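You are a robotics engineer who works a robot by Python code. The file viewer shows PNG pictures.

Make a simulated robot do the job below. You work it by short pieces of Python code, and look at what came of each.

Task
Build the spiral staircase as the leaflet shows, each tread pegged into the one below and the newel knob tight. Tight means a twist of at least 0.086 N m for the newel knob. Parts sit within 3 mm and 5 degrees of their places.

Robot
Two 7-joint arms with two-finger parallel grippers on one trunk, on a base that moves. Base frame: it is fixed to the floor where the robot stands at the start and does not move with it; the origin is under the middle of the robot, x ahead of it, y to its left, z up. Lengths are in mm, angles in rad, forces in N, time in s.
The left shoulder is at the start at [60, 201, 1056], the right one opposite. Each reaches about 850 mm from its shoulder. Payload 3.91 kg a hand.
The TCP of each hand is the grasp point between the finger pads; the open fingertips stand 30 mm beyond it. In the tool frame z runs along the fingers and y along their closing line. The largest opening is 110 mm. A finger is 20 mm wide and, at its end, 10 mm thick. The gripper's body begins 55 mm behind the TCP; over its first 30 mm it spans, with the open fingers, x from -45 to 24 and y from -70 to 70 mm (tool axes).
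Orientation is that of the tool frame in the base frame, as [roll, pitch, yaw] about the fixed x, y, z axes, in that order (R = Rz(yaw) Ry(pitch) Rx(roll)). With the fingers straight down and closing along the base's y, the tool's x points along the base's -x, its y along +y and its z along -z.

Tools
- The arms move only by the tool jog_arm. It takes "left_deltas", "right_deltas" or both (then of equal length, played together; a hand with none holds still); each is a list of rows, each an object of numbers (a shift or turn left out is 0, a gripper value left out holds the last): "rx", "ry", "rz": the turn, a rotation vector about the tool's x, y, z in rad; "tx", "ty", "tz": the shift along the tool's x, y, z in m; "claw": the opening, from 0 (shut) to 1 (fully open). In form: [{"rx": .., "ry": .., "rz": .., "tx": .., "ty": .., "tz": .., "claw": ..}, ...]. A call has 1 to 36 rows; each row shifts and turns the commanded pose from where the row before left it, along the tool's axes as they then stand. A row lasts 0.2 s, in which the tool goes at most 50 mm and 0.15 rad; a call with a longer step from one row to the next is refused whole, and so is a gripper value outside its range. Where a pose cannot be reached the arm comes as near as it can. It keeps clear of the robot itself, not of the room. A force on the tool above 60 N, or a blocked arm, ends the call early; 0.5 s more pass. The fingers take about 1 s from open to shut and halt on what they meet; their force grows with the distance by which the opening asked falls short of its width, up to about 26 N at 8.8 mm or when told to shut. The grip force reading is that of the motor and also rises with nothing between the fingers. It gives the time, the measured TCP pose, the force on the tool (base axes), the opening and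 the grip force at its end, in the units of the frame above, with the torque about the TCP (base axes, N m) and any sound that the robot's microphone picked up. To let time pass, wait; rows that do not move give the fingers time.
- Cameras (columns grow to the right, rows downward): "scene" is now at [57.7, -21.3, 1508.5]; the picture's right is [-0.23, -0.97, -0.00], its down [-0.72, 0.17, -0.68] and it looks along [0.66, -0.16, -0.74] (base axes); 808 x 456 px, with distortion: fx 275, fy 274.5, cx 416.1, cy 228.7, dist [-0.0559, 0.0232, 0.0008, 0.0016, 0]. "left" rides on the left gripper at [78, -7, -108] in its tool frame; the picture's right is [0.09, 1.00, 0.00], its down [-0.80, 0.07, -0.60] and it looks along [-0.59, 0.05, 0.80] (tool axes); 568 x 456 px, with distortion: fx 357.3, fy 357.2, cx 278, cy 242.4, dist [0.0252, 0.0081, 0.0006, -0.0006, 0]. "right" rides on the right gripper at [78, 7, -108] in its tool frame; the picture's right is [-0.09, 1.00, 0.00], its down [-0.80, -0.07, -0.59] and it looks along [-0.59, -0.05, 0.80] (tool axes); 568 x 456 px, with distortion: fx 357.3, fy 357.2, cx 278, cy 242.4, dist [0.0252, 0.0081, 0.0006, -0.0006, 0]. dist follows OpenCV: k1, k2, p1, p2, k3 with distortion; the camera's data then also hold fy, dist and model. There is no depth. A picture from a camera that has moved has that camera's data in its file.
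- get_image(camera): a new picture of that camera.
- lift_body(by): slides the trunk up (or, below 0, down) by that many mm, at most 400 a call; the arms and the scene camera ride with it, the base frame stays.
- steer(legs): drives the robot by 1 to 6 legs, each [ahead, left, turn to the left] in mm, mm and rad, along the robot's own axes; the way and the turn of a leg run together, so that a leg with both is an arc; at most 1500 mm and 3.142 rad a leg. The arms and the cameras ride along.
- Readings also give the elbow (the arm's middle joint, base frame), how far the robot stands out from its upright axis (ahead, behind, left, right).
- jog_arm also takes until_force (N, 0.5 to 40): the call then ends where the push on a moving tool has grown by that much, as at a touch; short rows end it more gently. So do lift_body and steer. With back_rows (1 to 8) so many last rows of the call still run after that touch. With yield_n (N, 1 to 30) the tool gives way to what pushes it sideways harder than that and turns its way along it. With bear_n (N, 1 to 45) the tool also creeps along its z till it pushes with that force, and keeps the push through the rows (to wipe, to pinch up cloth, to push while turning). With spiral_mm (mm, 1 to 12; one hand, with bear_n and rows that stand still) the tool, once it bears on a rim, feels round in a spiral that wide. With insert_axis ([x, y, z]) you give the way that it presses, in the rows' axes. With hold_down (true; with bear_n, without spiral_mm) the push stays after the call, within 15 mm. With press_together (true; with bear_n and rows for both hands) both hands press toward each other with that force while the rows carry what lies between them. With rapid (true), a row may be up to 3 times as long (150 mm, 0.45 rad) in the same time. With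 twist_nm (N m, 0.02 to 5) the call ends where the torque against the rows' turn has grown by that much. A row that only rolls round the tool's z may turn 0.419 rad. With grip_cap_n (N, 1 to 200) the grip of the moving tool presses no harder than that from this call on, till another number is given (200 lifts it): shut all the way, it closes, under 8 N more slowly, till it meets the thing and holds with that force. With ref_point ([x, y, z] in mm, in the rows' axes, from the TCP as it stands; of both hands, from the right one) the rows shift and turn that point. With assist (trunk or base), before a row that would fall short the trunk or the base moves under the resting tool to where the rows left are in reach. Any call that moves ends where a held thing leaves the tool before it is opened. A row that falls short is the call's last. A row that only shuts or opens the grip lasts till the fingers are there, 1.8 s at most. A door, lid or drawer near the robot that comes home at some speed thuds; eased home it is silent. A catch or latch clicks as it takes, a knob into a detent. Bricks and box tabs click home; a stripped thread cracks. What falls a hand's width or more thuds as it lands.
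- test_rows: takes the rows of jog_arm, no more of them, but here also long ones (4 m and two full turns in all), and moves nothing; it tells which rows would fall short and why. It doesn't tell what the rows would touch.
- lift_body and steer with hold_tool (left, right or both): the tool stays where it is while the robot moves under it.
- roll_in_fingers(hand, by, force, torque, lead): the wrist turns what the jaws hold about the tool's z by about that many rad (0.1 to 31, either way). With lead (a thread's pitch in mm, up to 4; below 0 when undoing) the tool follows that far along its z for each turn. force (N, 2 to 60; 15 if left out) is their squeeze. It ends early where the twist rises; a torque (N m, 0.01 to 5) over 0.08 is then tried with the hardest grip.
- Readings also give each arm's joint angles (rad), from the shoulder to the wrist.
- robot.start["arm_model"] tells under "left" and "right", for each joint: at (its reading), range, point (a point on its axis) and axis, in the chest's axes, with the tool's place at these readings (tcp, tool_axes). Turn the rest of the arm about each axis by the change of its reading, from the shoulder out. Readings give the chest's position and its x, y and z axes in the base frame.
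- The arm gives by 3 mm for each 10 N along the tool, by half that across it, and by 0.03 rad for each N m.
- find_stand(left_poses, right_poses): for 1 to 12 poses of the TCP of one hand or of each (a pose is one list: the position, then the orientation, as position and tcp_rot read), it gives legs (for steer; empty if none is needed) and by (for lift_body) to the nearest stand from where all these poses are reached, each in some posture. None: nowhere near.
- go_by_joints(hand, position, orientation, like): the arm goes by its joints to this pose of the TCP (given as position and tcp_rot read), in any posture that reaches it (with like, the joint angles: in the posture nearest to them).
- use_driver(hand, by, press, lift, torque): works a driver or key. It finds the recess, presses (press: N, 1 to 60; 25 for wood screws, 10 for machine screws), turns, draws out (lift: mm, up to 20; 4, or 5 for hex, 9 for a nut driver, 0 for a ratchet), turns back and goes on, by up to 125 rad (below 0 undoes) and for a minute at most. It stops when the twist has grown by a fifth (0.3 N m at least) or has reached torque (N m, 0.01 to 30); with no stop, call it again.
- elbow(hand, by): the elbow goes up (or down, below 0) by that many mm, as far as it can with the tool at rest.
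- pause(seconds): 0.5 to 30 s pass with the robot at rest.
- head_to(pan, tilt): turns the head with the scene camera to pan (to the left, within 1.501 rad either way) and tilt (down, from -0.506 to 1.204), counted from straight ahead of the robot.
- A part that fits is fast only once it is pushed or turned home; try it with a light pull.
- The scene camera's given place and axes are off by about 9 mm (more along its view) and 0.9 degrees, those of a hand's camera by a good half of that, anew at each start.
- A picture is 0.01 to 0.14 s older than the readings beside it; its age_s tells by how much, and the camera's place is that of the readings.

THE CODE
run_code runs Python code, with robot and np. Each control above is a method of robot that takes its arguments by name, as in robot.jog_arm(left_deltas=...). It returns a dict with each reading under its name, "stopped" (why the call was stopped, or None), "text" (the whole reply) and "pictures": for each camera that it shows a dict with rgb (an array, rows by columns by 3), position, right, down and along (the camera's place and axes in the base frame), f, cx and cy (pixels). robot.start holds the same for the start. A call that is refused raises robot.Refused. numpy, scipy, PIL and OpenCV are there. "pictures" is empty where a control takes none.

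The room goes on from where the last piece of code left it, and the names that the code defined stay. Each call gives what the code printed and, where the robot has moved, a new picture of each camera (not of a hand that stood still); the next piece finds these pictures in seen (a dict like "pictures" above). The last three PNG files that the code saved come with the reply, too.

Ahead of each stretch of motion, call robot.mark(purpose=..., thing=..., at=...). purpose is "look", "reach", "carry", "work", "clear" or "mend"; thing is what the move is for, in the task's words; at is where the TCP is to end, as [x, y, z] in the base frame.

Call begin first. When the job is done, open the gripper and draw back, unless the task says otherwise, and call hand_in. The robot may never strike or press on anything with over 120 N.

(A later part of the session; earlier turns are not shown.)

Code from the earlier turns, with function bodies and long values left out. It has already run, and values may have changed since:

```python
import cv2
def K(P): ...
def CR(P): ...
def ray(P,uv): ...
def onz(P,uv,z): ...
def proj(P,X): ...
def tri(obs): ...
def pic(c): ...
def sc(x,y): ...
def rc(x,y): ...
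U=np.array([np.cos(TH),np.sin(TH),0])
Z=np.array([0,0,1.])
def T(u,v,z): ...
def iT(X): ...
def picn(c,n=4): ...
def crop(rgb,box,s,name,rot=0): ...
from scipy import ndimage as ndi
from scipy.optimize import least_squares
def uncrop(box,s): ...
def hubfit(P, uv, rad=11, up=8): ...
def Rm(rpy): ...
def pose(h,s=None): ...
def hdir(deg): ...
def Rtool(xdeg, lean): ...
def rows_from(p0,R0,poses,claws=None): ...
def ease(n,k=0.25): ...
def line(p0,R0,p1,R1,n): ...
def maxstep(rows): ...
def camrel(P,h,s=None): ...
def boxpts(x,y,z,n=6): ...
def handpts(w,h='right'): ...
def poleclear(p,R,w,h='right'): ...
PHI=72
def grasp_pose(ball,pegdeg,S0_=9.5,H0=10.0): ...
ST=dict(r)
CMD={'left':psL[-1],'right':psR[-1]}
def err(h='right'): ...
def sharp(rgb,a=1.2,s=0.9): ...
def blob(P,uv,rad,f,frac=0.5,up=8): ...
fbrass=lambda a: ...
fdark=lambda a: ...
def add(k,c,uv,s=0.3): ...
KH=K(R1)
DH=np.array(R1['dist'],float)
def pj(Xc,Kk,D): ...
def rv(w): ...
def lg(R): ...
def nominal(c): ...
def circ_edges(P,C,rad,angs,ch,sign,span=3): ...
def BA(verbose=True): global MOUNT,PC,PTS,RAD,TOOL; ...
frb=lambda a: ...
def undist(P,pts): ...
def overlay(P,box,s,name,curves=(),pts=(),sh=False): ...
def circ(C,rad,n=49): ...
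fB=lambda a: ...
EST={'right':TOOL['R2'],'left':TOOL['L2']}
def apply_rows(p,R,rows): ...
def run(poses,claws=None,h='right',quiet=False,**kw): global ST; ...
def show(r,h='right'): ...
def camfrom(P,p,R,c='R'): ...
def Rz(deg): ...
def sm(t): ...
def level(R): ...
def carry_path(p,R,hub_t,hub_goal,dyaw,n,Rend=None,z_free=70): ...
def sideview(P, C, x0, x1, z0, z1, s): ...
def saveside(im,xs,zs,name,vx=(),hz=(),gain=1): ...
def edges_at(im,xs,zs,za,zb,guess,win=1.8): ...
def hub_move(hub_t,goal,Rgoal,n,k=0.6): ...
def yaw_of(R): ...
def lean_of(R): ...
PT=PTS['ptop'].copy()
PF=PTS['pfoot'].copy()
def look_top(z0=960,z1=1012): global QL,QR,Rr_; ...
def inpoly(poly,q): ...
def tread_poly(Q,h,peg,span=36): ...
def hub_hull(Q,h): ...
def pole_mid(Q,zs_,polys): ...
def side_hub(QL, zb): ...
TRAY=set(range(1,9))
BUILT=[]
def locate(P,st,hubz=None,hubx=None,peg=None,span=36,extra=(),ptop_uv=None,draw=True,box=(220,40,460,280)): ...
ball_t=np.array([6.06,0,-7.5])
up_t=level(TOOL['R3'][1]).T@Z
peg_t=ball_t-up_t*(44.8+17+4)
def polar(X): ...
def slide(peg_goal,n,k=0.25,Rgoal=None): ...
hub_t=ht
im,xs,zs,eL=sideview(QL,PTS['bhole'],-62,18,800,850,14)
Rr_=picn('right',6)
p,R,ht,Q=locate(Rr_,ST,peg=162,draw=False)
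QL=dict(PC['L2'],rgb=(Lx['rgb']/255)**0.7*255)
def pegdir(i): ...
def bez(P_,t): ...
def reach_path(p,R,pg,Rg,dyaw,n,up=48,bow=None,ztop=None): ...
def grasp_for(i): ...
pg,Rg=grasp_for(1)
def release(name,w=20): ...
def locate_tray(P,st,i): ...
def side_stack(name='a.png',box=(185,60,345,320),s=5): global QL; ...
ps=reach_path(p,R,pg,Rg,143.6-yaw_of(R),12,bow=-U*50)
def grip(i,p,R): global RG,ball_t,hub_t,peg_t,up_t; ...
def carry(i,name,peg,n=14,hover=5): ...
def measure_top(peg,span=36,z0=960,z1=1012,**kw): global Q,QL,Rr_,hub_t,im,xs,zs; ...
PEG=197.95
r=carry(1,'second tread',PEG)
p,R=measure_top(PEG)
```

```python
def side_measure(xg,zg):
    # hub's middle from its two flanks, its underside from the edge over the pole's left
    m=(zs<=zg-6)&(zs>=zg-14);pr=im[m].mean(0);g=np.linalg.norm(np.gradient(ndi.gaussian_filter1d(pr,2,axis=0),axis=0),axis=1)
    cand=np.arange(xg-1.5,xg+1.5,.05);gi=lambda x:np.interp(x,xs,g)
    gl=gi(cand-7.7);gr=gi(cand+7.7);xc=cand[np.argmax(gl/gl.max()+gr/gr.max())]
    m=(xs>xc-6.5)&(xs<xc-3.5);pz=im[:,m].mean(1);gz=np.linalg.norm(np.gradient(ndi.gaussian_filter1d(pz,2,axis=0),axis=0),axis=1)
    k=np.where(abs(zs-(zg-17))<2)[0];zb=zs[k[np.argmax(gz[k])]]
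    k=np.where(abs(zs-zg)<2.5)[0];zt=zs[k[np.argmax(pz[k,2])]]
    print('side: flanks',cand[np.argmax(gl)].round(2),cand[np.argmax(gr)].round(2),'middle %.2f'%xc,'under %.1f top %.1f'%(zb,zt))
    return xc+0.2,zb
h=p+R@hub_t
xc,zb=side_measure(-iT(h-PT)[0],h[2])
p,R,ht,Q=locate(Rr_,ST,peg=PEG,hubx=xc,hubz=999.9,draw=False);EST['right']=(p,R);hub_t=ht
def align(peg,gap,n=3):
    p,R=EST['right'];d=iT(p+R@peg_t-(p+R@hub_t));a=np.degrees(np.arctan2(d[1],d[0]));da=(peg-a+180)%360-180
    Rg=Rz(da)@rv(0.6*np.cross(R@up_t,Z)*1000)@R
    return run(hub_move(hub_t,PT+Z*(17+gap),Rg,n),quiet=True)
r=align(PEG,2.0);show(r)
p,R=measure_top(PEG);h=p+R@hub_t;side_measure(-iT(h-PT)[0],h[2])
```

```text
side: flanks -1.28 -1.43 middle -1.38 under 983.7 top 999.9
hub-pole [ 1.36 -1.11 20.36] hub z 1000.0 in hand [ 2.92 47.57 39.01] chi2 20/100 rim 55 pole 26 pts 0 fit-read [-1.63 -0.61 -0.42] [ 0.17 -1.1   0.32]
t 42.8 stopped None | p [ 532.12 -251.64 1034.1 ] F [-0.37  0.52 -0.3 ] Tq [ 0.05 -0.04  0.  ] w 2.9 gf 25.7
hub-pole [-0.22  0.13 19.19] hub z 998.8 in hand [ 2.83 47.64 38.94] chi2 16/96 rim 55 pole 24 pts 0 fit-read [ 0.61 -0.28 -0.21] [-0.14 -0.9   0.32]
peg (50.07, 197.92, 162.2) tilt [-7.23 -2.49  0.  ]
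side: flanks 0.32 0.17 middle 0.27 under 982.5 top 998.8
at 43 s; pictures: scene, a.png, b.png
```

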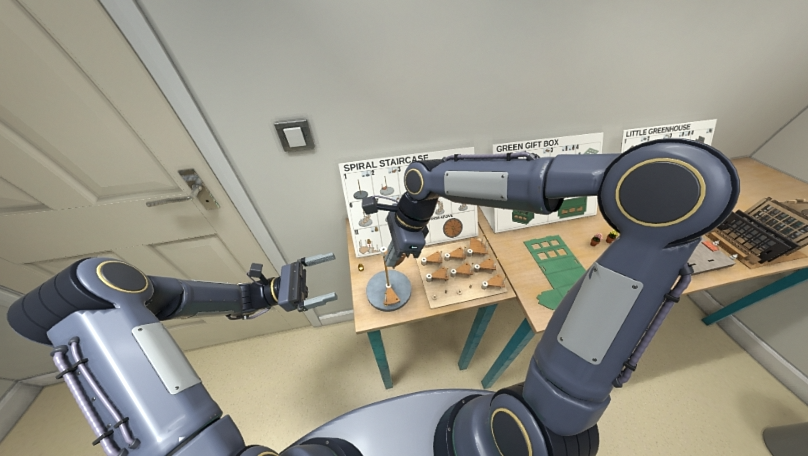

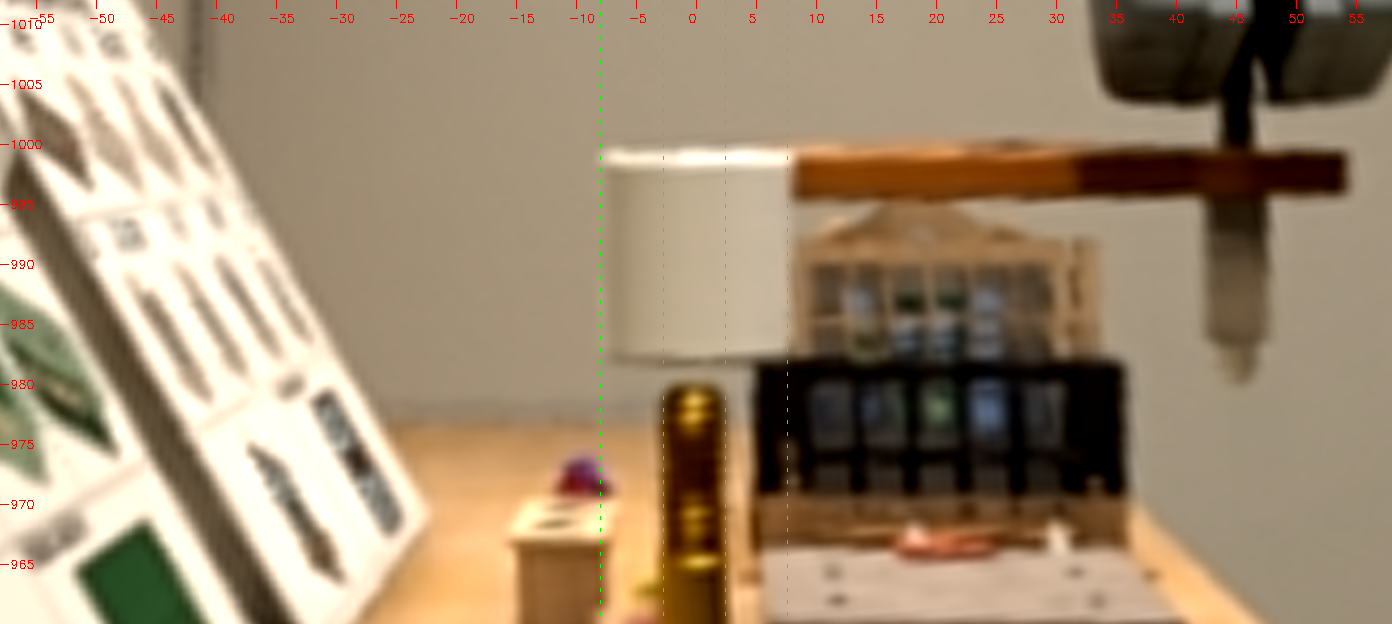

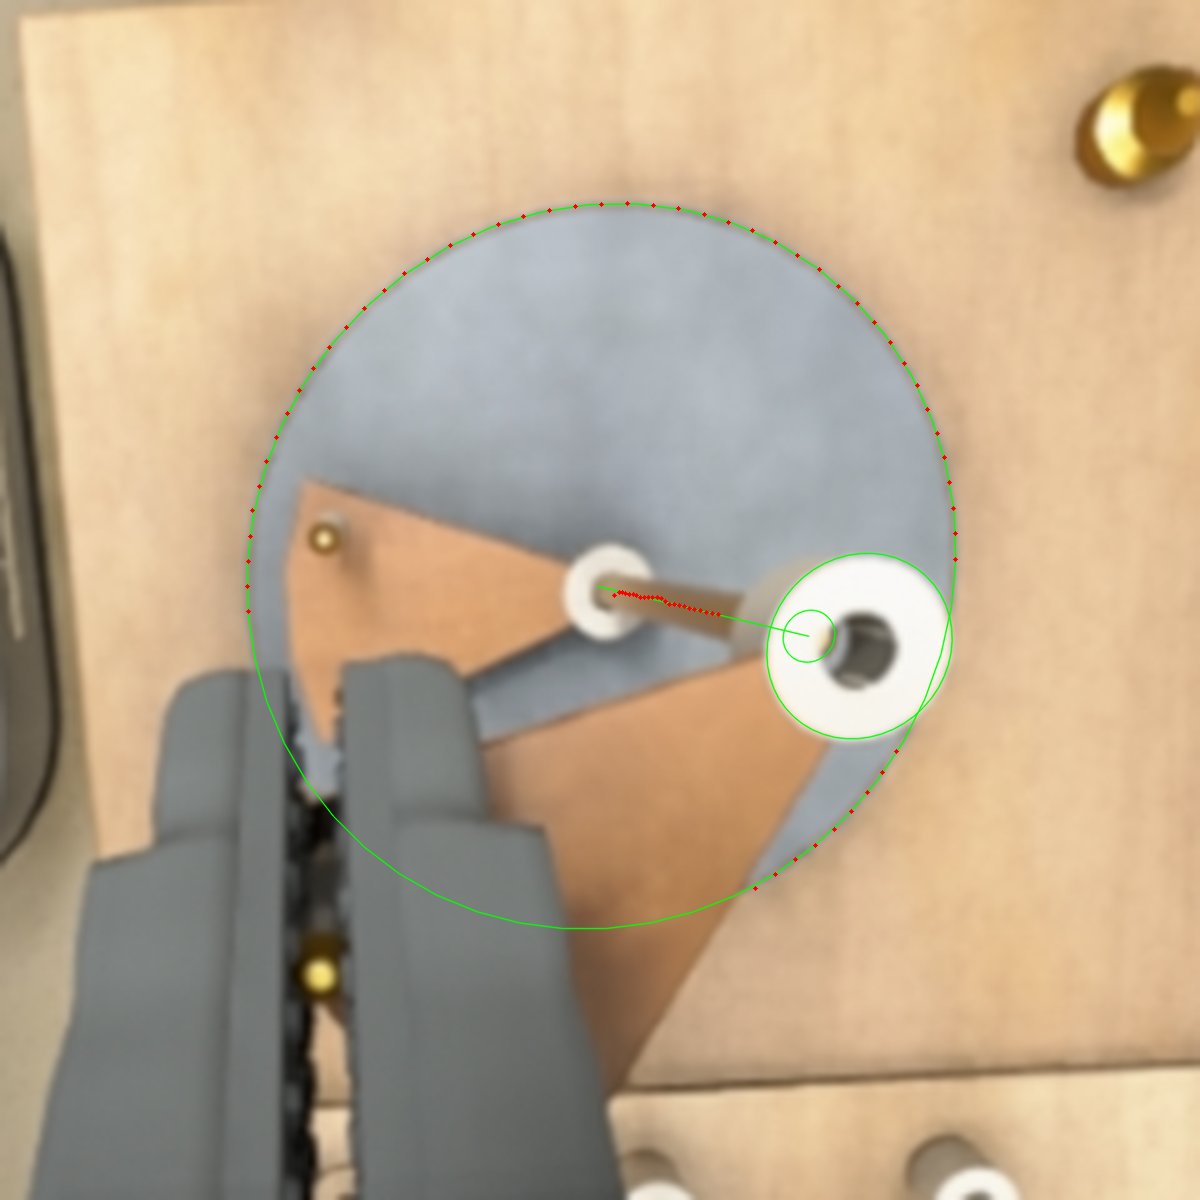

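```python
print('hole in tread 1',polar(onz(QL,uncrop((185,60),5)(628,995),833.1)))
def thread(peg,gap=3.0,force=5):
    p,R=EST['right'];h=p+R@hub_t;c=(PT-h)*[1,1,0]*0.6;g0=h[2]-17-PT[2]
    ds=[max(0.3,g0-0.8),g0+0.5,g0+1.8,g0+3.4,g0+5.5,g0+8.5,g0+12.5]
    ps=[(p+c-Z*d,R) for d in ds]
    g=PF+hdir(peg)*50.0;g[2]=BUILT[-1][0][2]+gap
    q=ps[-1][0];g1=q+R@peg_t;L=g1[2]-g[2]
    if L>6:
        n=max(2,int(np.ceil((L-3)/5)) if L<140 else 28)
        n=min(n,27)
        for i in range(1,n+1):
            z=g1[2]-(L-3)*i/n;a=min(1,i/min(n,6));x=g1+(g-g1)*a;x[2]=z;ps.append((x-R@peg_t,R))
        ps+=[(g+Z*1-R@peg_t,R),(g-R@peg_t,R)]
    else:
        ps=[a for a in ps if (a[0]+R@peg_t)[2]>g[2]+1]+[(g-R@peg_t,R)]
    return run(ps,until_force=force)
def peg_view(peg,w=22):
    global QL
    H=PF+hdir(peg)*50;H[2]=BUILT[-1][0][2]
    Lx=picn('left',16);QL=dict(PC['L2'],rgb=(Lx['rgb']/255)**0.75*255)
    q=proj(QL,[H,BUILT[-1][0]]);x0=min(q[:,0])-w;x1=max(q[:,0])+w;y0=min(q[:,1])-42;y1=max(q[:,1])+16
    overlay(QL,(x0,y0,x1,y1),12,'a.png',[circ(H,2.0),circ(BUILT[-1][0]+Z*17,7.9)],sh=True)
def measure_low(peg,span=36):
    global Rr_,Q
    Rr_=picn('right',6);p,R,ht,Q=locate(Rr_,ST,peg=peg,span=span,box=(220,10,540,290));EST['right']=(p,R)
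    a=polar(p+R@peg_t);print('peg',a,'over the tread below by %.1f'%((p+R@peg_t)[2]-BUILT[-1][0][2]),'hub gap %.1f'%((p+R@hub_t)[2]-17-BUILT[-1][0][2]))
    peg_view(peg);return p,R
r=thread(PEG);p,R=measure_low(PEG)
```

```text
hole in tread 1 (48.75, 194.12, 17.9)
t 49.9 stopped None | p [ 531.67 -249.63  892.7 ] F [1.3 1.6 0.4] Tq [ 0.06 -0.09  0.01] w 2.9 gf 26.4
read-aim [-1.13  2.3   0.12] [ 1.18 -1.88 -0.42] read-cmd [-0.15  2.16 12.86] [-3.54 -4.83 -1.94]
hub-pole [  -0.72    1.61 -121.22] hub z 858.4 in hand [ 3.16 47.63 39.11] chi2 63/104 rim 68 pole 19 pts 0 fit-read [ 0.48 -1.23  0.66] [-0.09 -0.9   0.76]
peg (50.14, 196.55, 21.7) over the tread below by 3.8 hub gap 8.3
at 50 s; pictures: scene, right, b.png, a.png
```

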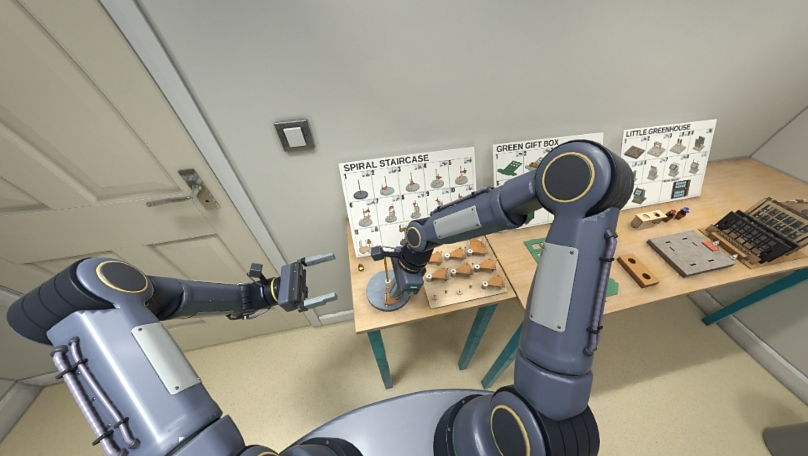

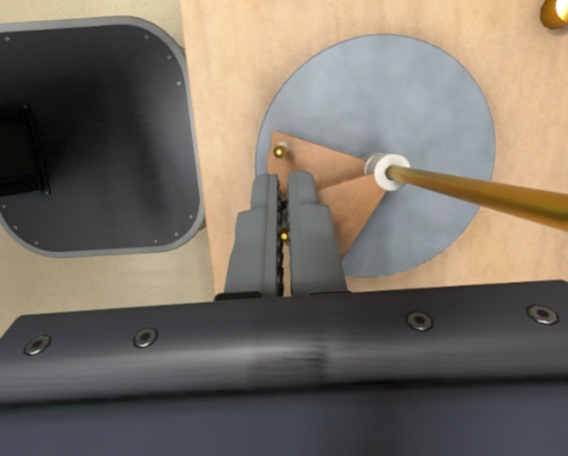

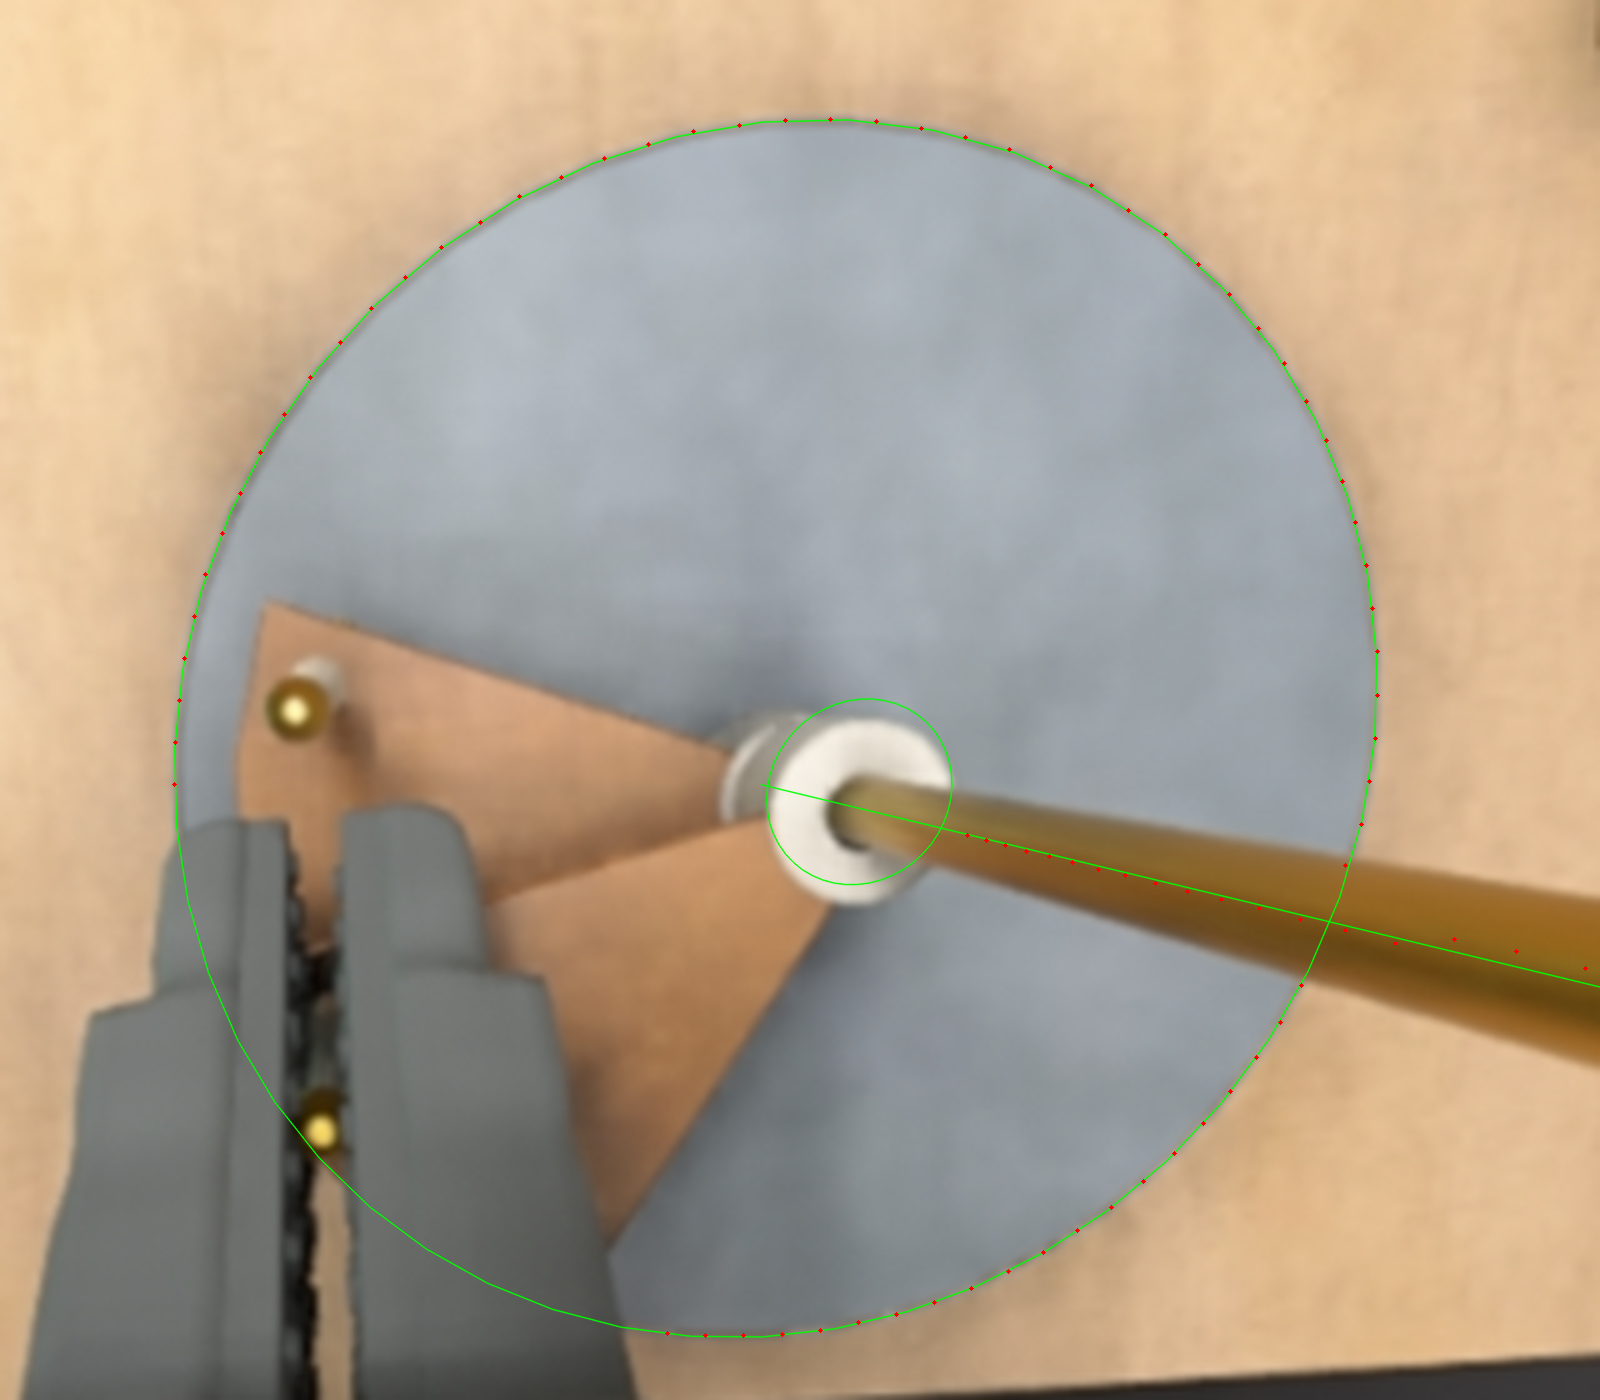

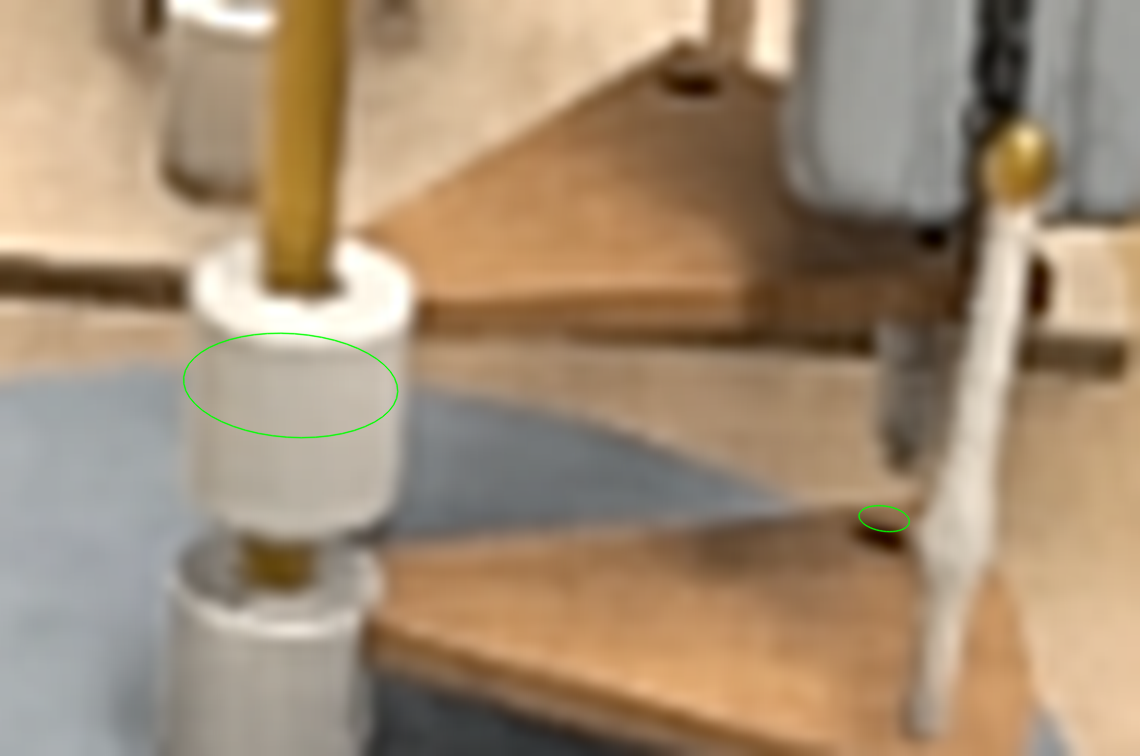

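```python
fOr=lambda a:(a[...,0]-a[...,2])/(a[...,0]+a[...,2]+8)*200
def front_edge(Q,zt,C,ang,rs,span=5,mode='color',polys=()):
    # edge points of the plate's front edge, as (radius, tangential offset) from the radial line at ang about C
    rgb=cv2.GaussianBlur(np.asarray(Q['rgb'],np.float32),(0,0),0.5);er,et=hdir(ang),hdir(ang+90);C=np.r_[C[:2],zt]
    ts=np.arange(-span*.5,span*.5,.04);out=[]
    for r_ in rs:
        prof=[]
        for dr in(-.8,0,.8):
            q=proj(Q,C+er*(r_+dr)+ts[:,None]*et);prof.append(np.array([ndi.map_coordinates(rgb[...,c],[q[:,1],q[:,0]],order=3) for c in range(3)]).T)
        if any(inpoly(pl,q[len(q)//2])>-3 for pl in polys): continue
        v=np.mean(prof,0);g=np.gradient(fOr(v)) if mode=='color' else np.linalg.norm(np.gradient(v,axis=0),axis=1)
        i=int(np.argmax(g));out.append((r_,ts[i],g[i]))
    return np.array(out)
def edge_fit(e):
    w=np.ones(len(e))
    for k in range(6):
        c=np.polyfit(e[:,0],e[:,1],1,w=w);d=e[:,1]-np.polyval(c,e[:,0]);w=1/np.sqrt(1+(d/.12)**2)
    return c,np.median(abs(d))
for nm in('R2','R3'):
    Qc=PC[nm];hh=PTS['hub0']
    for mode in('color','grad'):
        e=front_edge(Qc,hh[2]-.5,hh,-108.5-6.3,np.r_[11:19:1.5,37:46:1.5,50:56:1.5] if nm=='R2' else np.r_[11:27:1.5,42:54:1.5],mode=mode);c,sd=edge_fit(e);print(nm,mode,np.polyval(c,[0,50]),sd)
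p,R=EST['right']
for mode in('color','grad'):
    e=front_edge(Q,BUILT[-1][0][2]-.5,PF,BUILT[-1][1]-6.3,np.arange(14,55,2.),mode=mode);c,sd=edge_fit(e);print('lower',mode,np.polyval(c,[0,50]),sd)
    e=front_edge(Q,(p+R@hub_t)[2]-.5,PF,PEG-6.3,np.arange(11,33,1.5),span=6,mode=mode);c,sd=edge_fit(e);print('held',mode,np.polyval(c,[0,50]),sd,e[:,1])
ub,d=blob(Rr_,(284,234),12,fbrass,.55);print(ub,d,polar(onz(Q,ub,(p+R@ball_t)[2])),polar(p+R@ball_t))
print(polar(onz(Q,uncrop((220,10),5)(296,710),833.1+44.8)))
crop(sharp(Rr_['rgb']),(255,120,420,255),8,'a.png')
```

```text
R2 color [-2.77  0.12] 0.02346877215137344
R2 grad [-1.52 -0.1 ] 0.10707446428503864
R3 color [-2.71  0.03] 0.062187447207431745
R3 grad [-1.46 -0.03] 0.08826176890405768
lower color [-2.21  0.34] 0.017757135732032303
held color [-3.1  -1.94] 0.06687866247819141 [-2.4  -2.44 -2.76 -3.   -2.76 -2.68 -2.64 -2.76 -2.56 -2.44 -2.56 -2.44 -2.36 -2.32 -2.52]
lower grad [-1.7   0.94] 0.030393721897552073
held grad [-2.12 -0.61] 0.038116843036552606 [-1.68 -1.68 -1.72 -1.68 -1.6  -1.6  -1.56 -1.52 -1.44 -1.36 -1.28 -1.28 -1.28 -1.2  -1.08]
(np.float64(282.8403782636049), np.float64(234.14935907518088)) 7.952621926832805 (50.84, 196.5, 87.5) (50.36, 195.99, 87.5)
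(50.58, 165.73, 62.7)
at 50 s; pictures: a.png
```

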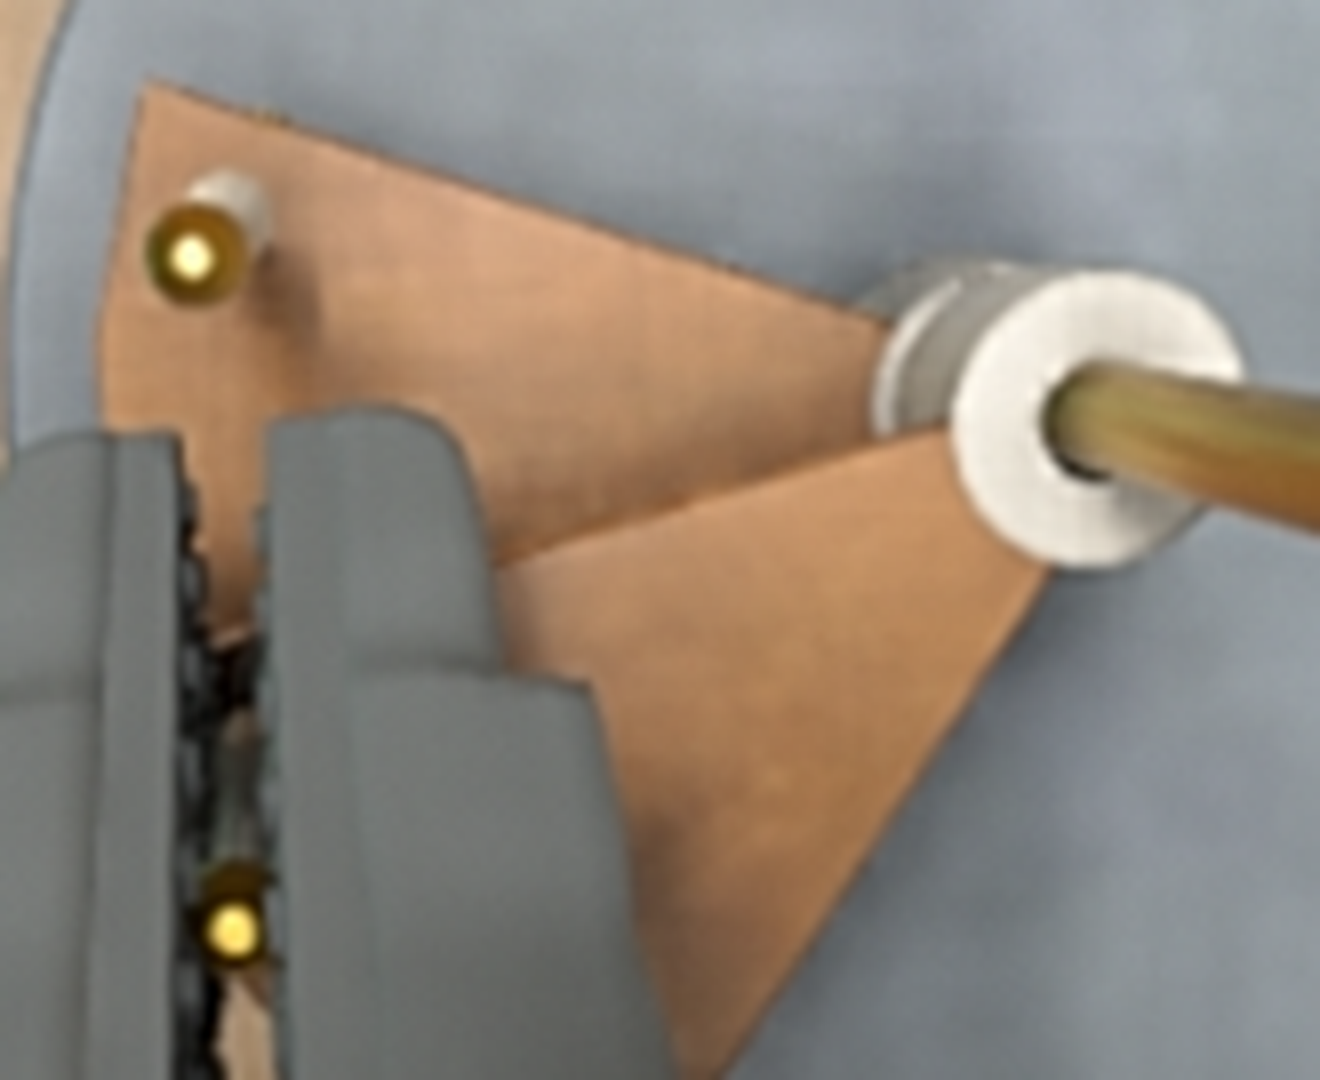

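```python
def run(poses,claws=None,h='right',quiet=False,**kw):
    # the steps are taken from the measured pose but written in the commanded tool axes
    global ST
    pe,Re=EST[h];pc,Rc=CMD[h]
    cp=[(pc+(q-pe),Q@Re.T@Rc) for q,Q in poses]
    rows=rows_from(pc,Rc,cp,claws)
    r=robot.jog_arm(**{h+'_deltas':rows},**kw);ST=dict(r)
    CMD[h]=cp[-1];EST[h]=poses[-1]
    if r['stopped']:
        EST[h]=pose(h);CMD[h]=(EST[h][0],CMD[h][1])
    if not quiet:
        show(r,h);p,R=pose(h);print('read-aim',iT(p-EST[h][0]),iT(lg(R@EST[h][1].T)),'read-cmd',*err(h))
    return r
CMD['right']=(EST['right'][0],CMD['right'][1])
def seat(name,dang,drad,gap,force=10):
    p,R=EST['right'];a=polar(p+R@peg_t)[1]
    q=PF+Rz(dang)@(p-PF)+hdir(a)*drad;Q=Rz(dang)@R
    robot.mark(purpose='work',thing=name,at=[float(x) for x in q-Z*gap])
    ds=[0.3,0.9]+list(np.arange(2.0,gap-.5,1.3))+list(gap+np.arange(0,5.1,.8))
    r=run([(q-Z*d,Q) for d in ds],until_force=force,quiet=True);show(r);print('sank by %.1f'%(p[2]-pose('right')[0][2]));return r
r=seat('second tread',2.0,-0.4,8.3)
p,R=measure_low(PEG)
```

```text
t 53.1 stopped stopped in row 13 (right hand): the force on the tool changed by as much as was asked; the commanded pose now lies on the row's line, as far along as the tool got | p [ 533.44 -251.41  884.7 ] F [ 0.71 -0.42  0.1 ] Tq [ 0.01 -0.01  0.02] w 2.9 gf 26.2
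["stopped in row 13 (right hand): the force on the tool changed by as much as was asked; the commanded pose now lies on the row's line, as far along as the tool got"]
sank by 8.7
hub-pole [  -0.56    2.47 -129.76] hub z 849.8 in hand [ 3.2  47.52 39.16] chi2 70/97 rim 61 pole 19 pts 0 fit-read [-0.5 -0.4 -0.1] [ 1.14 -2.15  1.38]
peg (49.46, 197.68, 12.9) over the tread below by -5.0 hub gap -0.2
at 53 s; pictures: scene, right, b.png, a.png
```

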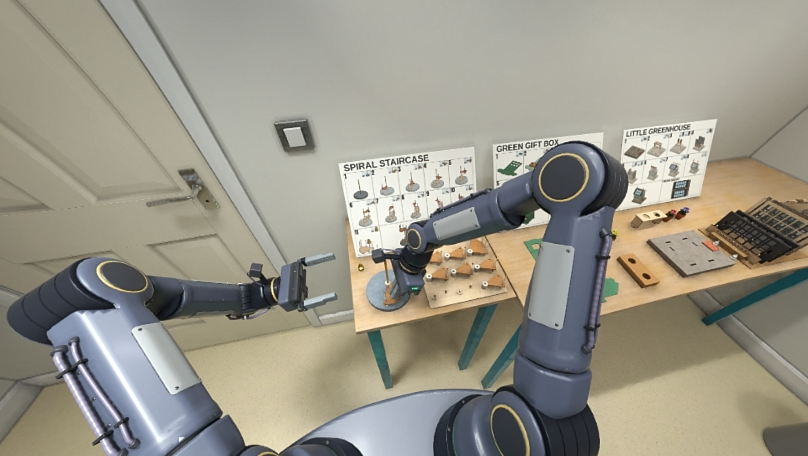

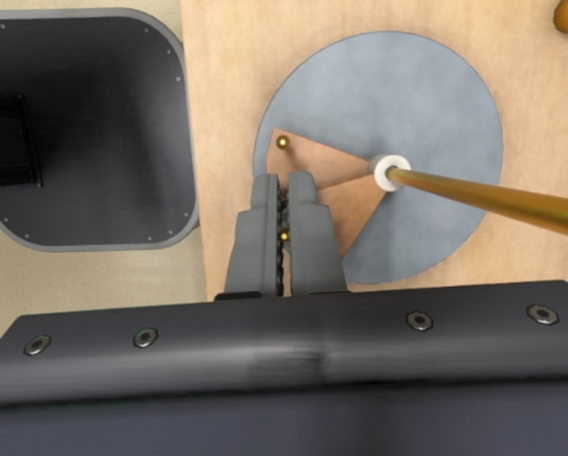

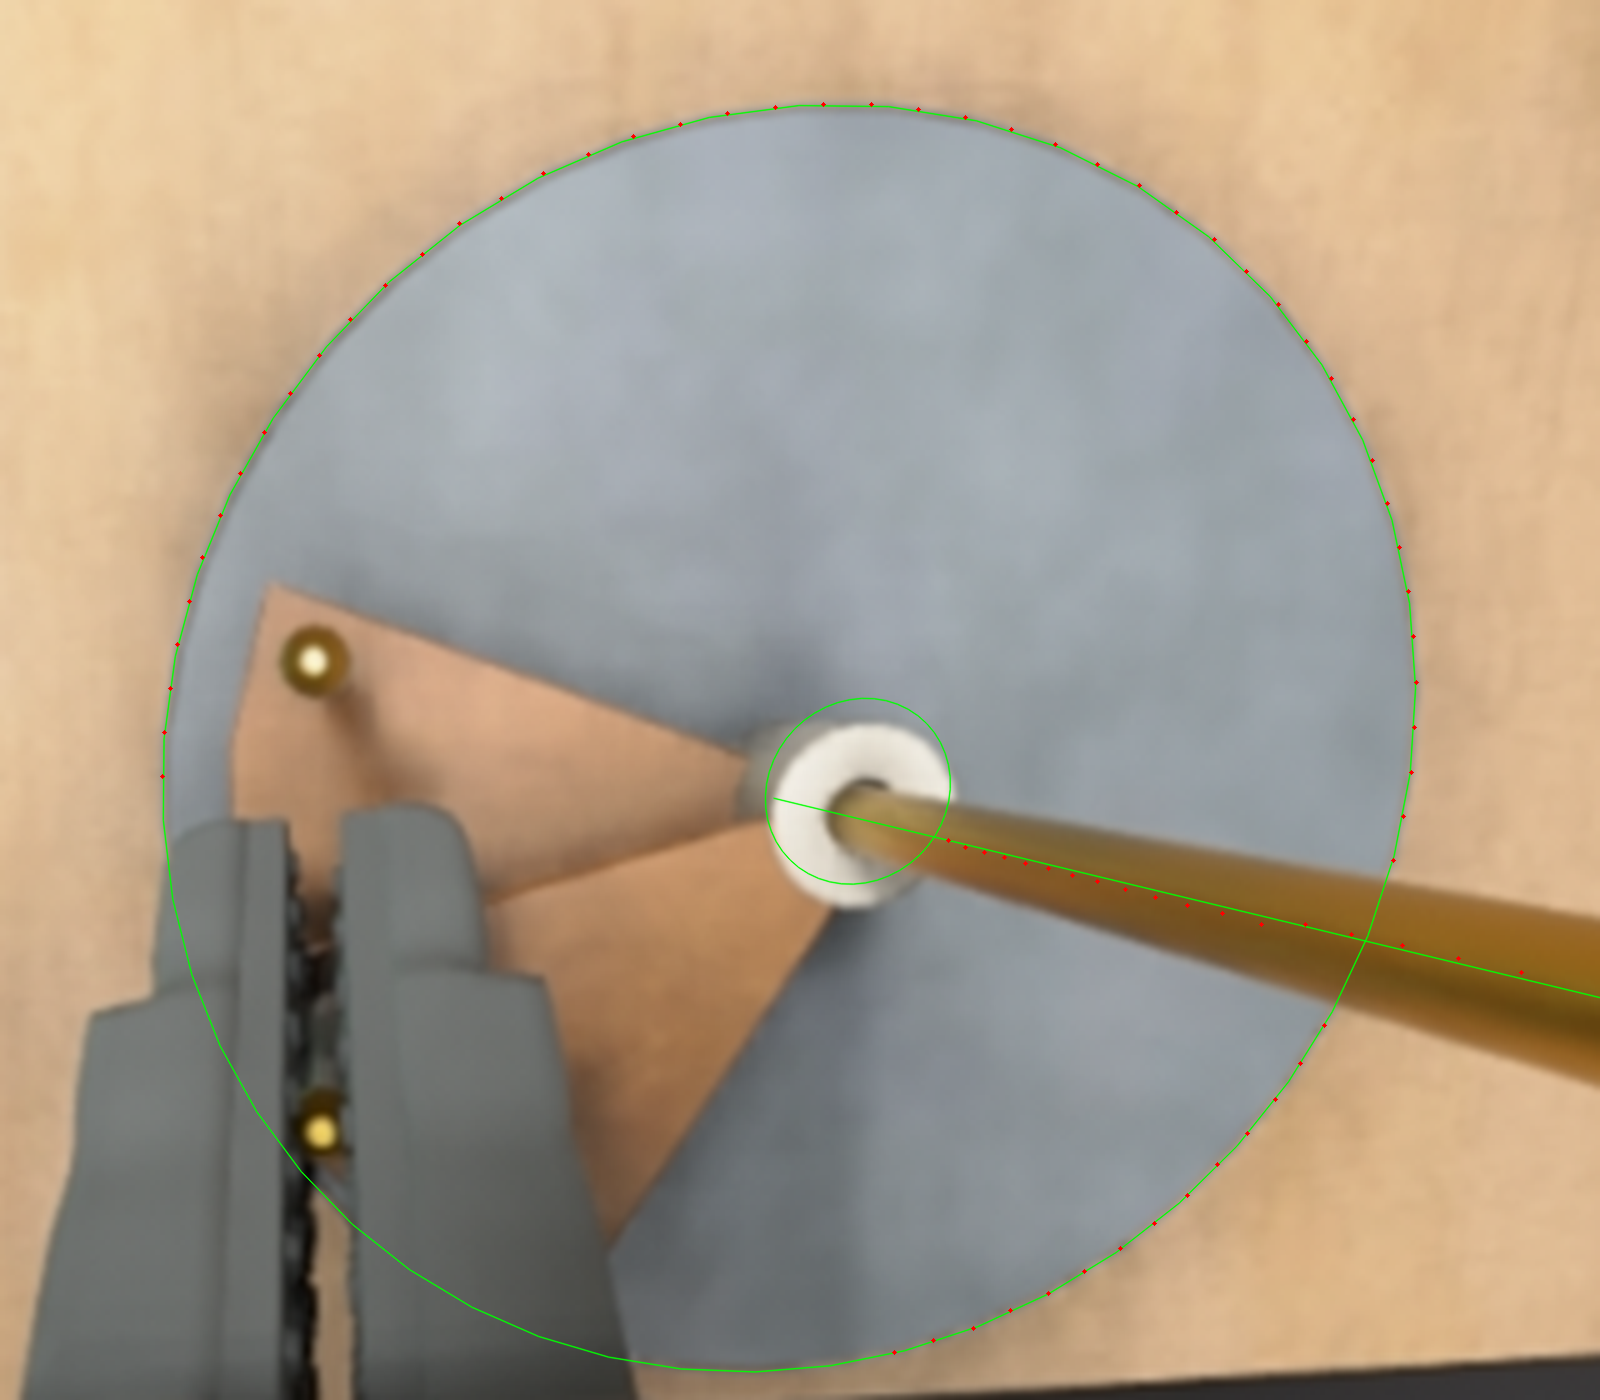

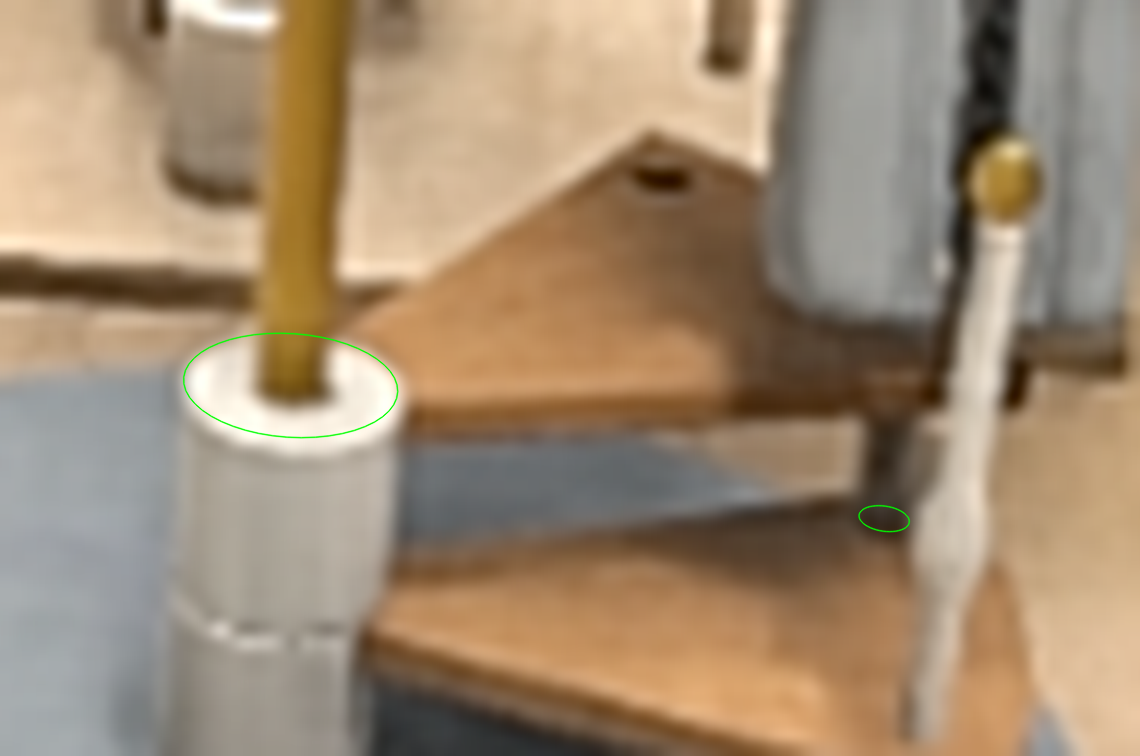

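```python
HH=16.5;ZB=816.0
BUILT[:]=[(np.r_[PF[:2],ZB+HH],161.95),(np.r_[PF[:2],ZB+2*HH],197.95)]
def leave_and_reach(name,nxt,i,bow=None,n=None,ztop=None):
    p,R=EST['right'];R=CMD['right'][1];EST['right']=(p,R)
    pg,Rg=grasp_for(i);dy=143.6-(BUILT[-1][1]+180+PHI-360);dy=dy+((143.6-yaw_of(R))-dy+180)%360-180
    n=n or max(9,int(np.ceil(abs(np.radians(dy))/0.118)),int(np.linalg.norm((pg-p)[:2])/25))
    ps=reach_path(p,R,pg,Rg,dy,n,bow=bow,ztop=ztop)
    cl=[round(poleclear(q,Q,20)) for q,Q in ps];ms=maxstep(rows_from(p,R,ps));print(dy,cl,ms)
    return ps,pg
def go_next(name,nxt,i,ps,pg):
    r=release(name)
    robot.mark(purpose='reach',thing=nxt,at=[float(x) for x in pg])
    r=run(ps);side_stack();return locate_tray(picn('right',6),ST,i)
ps,pg=leave_and_reach('second tread','third tread',2,bow=-U*30)
assert min(poleclear(q,Q,20) for q,Q in ps)>12
p,R=go_next('second tread','third tread',2,ps,pg)
```

```text
50.61176953719442 [17, 17, 19, 22, 33, 54, 83, 116, 148, 179, 209, 235, 254, 267, 271, 271, 271, 271, 271] (np.float64(38.06222619991916), np.float64(0.08160533884515449))
t 57.9 stopped None | p [ 511.1 -559.2  862.3] F [-0.29  0.08 -0.5 ] Tq [ 0.04 -0.   -0.02] w 19.8 gf 0.1
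read-aim [-0.16 -1.23 -0.1 ] [-2.36 -0.71  1.3 ] read-cmd [-0.66 -1.63 -0.2 ] [-2.36 -0.71  1.3 ]
ball px [282.29 228.11] 11.6 ball in tool [ 7.2  -0.53 -6.98] hub in tool [ 4.59 47.11 40.42] chi2 10 2 tool-aim [ 1.17 -0.21  0.18] [-0.68 -0.76  0.61]
at 58 s; pictures: scene, right, a.png, b.png
```

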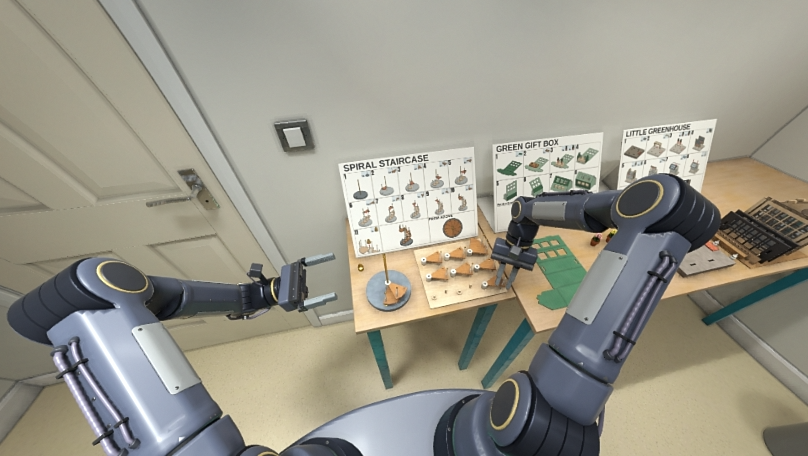

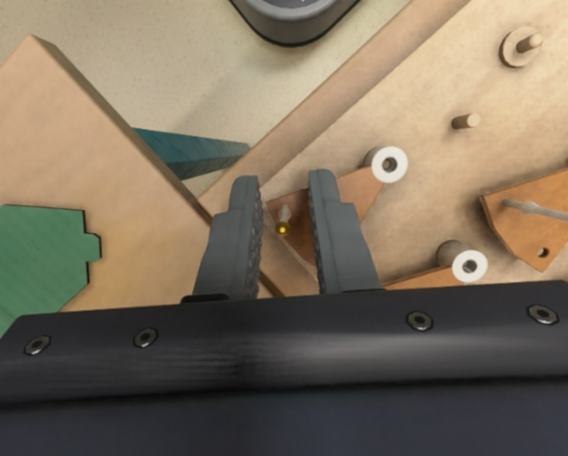

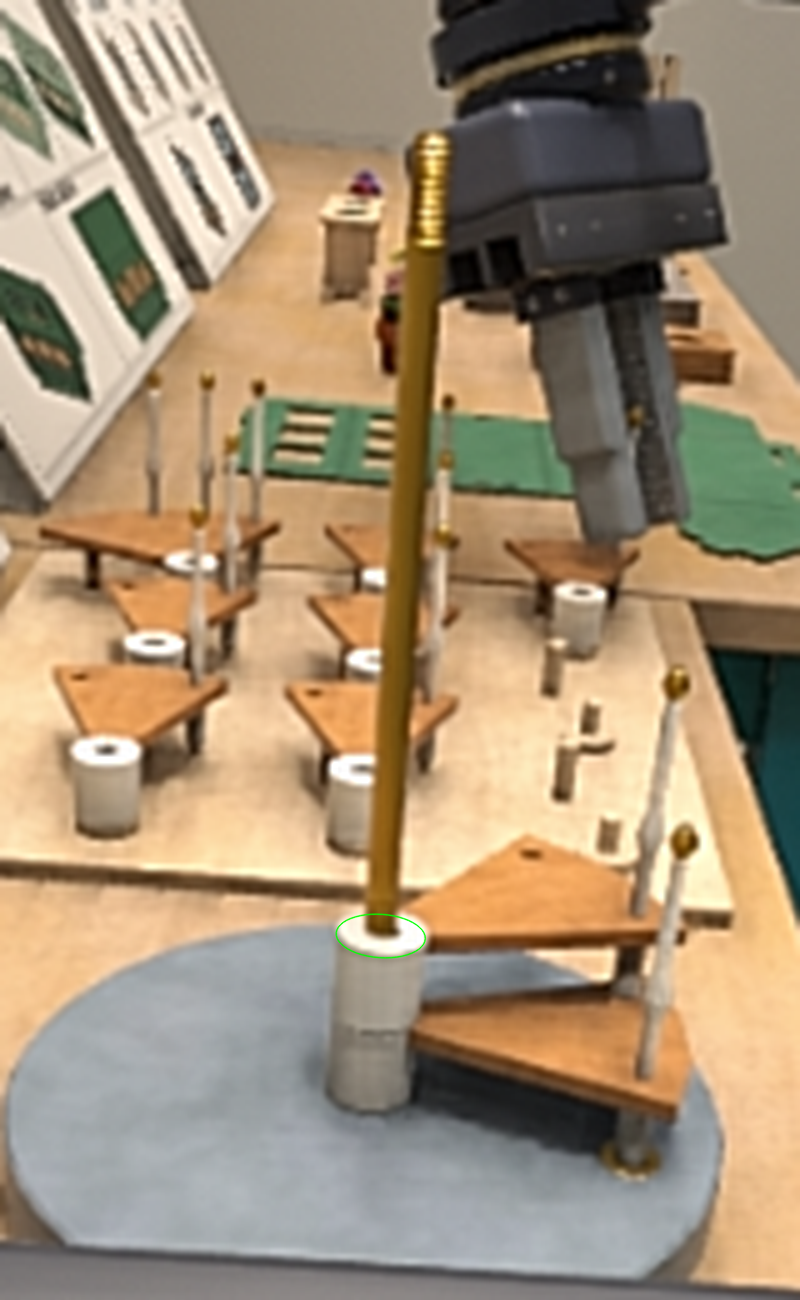

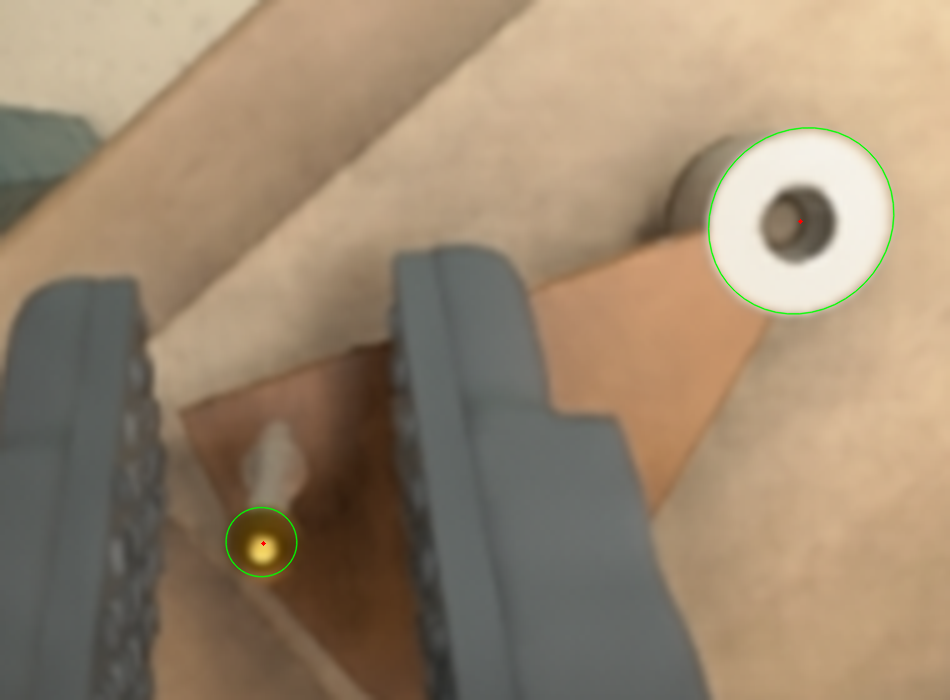

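```python
def measure_top(peg,span=36,z0=960,z1=1012,use_side=True):
    global QL,Rr_,hub_t,im,xs,zs,Q
    Lx=picn('left',12);Rr_=picn('right',6);QL=dict(PC['L2'],rgb=Lx['rgb'])
    im,xs,zs,eL=sideview(QL,PT,-58,58,z0,z1,12);saveside(im,xs,zs,'a.png',vx=(-8,7.6,-2.75,2.45),gain=1.4)
    p,R,ht,Q=locate(Rr_,ST,peg=peg,span=span,draw=not use_side);h=p+R@ht
    xc,zb=side_measure(-iT(h-PT)[0],h[2])
    if use_side and abs(xc+iT(h-PT)[0])<1.0 and abs(zb+16.25-h[2])<1.3:
        p,R,ht,Q=locate(Rr_,ST,peg=peg,span=span,hubx=xc,hubz=zb+16.25)
    EST['right']=(p,R);hub_t=ht
    print('peg',polar(p+R@peg_t),'tilt',iT(np.cross(Z,R@up_t))*1000)
    return p,R
def off(): p,R=EST['right'];return float(np.linalg.norm((p+R@hub_t-PT)[:2]))
r=grip(2,p,R);assert 2<r['right_grip_width']<4
PEG=233.95
r=carry(2,'third tread',PEG,n=15)
p,R=measure_top(PEG)
```

```text
t 58.5 stopped None | p [ 510.41 -558.38  860.9 ] F [ 1.07  0.1  -0.7 ] Tq [-0.    0.03 -0.01] w 2.7 gf 26.0
ball px [283.37 230.97] 9.3 ball in tool [ 6.88 -0.01 -8.22] hub in tool [ 4.2  47.57 39.23] chi2 5 2 tool-aim [ 0.25 -0.16 -0.86] [ 1.27 -0.67  0.55]
lean 21.994611729871544 tilt y 1.3873247427876905 ball_t [ 6.68  0.   -8.15] peg_t [-17.97  -0.    52.86]
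(np.float64(32.0699626081714), np.float64(0.033312965530733325)) 20
t 62.9 stopped None | p [ 552.77 -277.83 1036.7 ] F [ 0.46 -0.55 -0.1 ] Tq [-0.01 -0.01  0.  ] w 2.7 gf 25.9
read-aim [-0.05 -0.43  0.29] [ 2.59 -3.38 -6.69] read-cmd [ 0.87 -1.2  -0.48] [ 2.71 -4.92 -5.54]
[0.065, 0.553, 0.457, 1.569, -0.195, 1.29, 1.417]
hub-pole [-0.47 -0.43 22.31] hub z 1001.9 in hand [ 3.73 47.57 39.  ] chi2 11/93 rim 55 pole 21 pts 0 fit-read [-1.04  0.48 -0.22] [0.15 0.63 1.34]
side: flanks 0.67 0.62 middle 0.67 under 985.2 top 1001.6
hub-pole [-0.71 -0.48 21.96] hub z 1001.6 in hand [ 3.67 47.59 39.17] chi2 14/94 rim 55 pole 20 pts 0 fit-read [-1.33  0.39 -0.43] [ 0.55 -0.52  1.36]
peg (50.61, 232.74, 165.3) tilt [ 3.13 -3.91  0.  ]
at 63 s; pictures: scene, right, a.png, b.png
```

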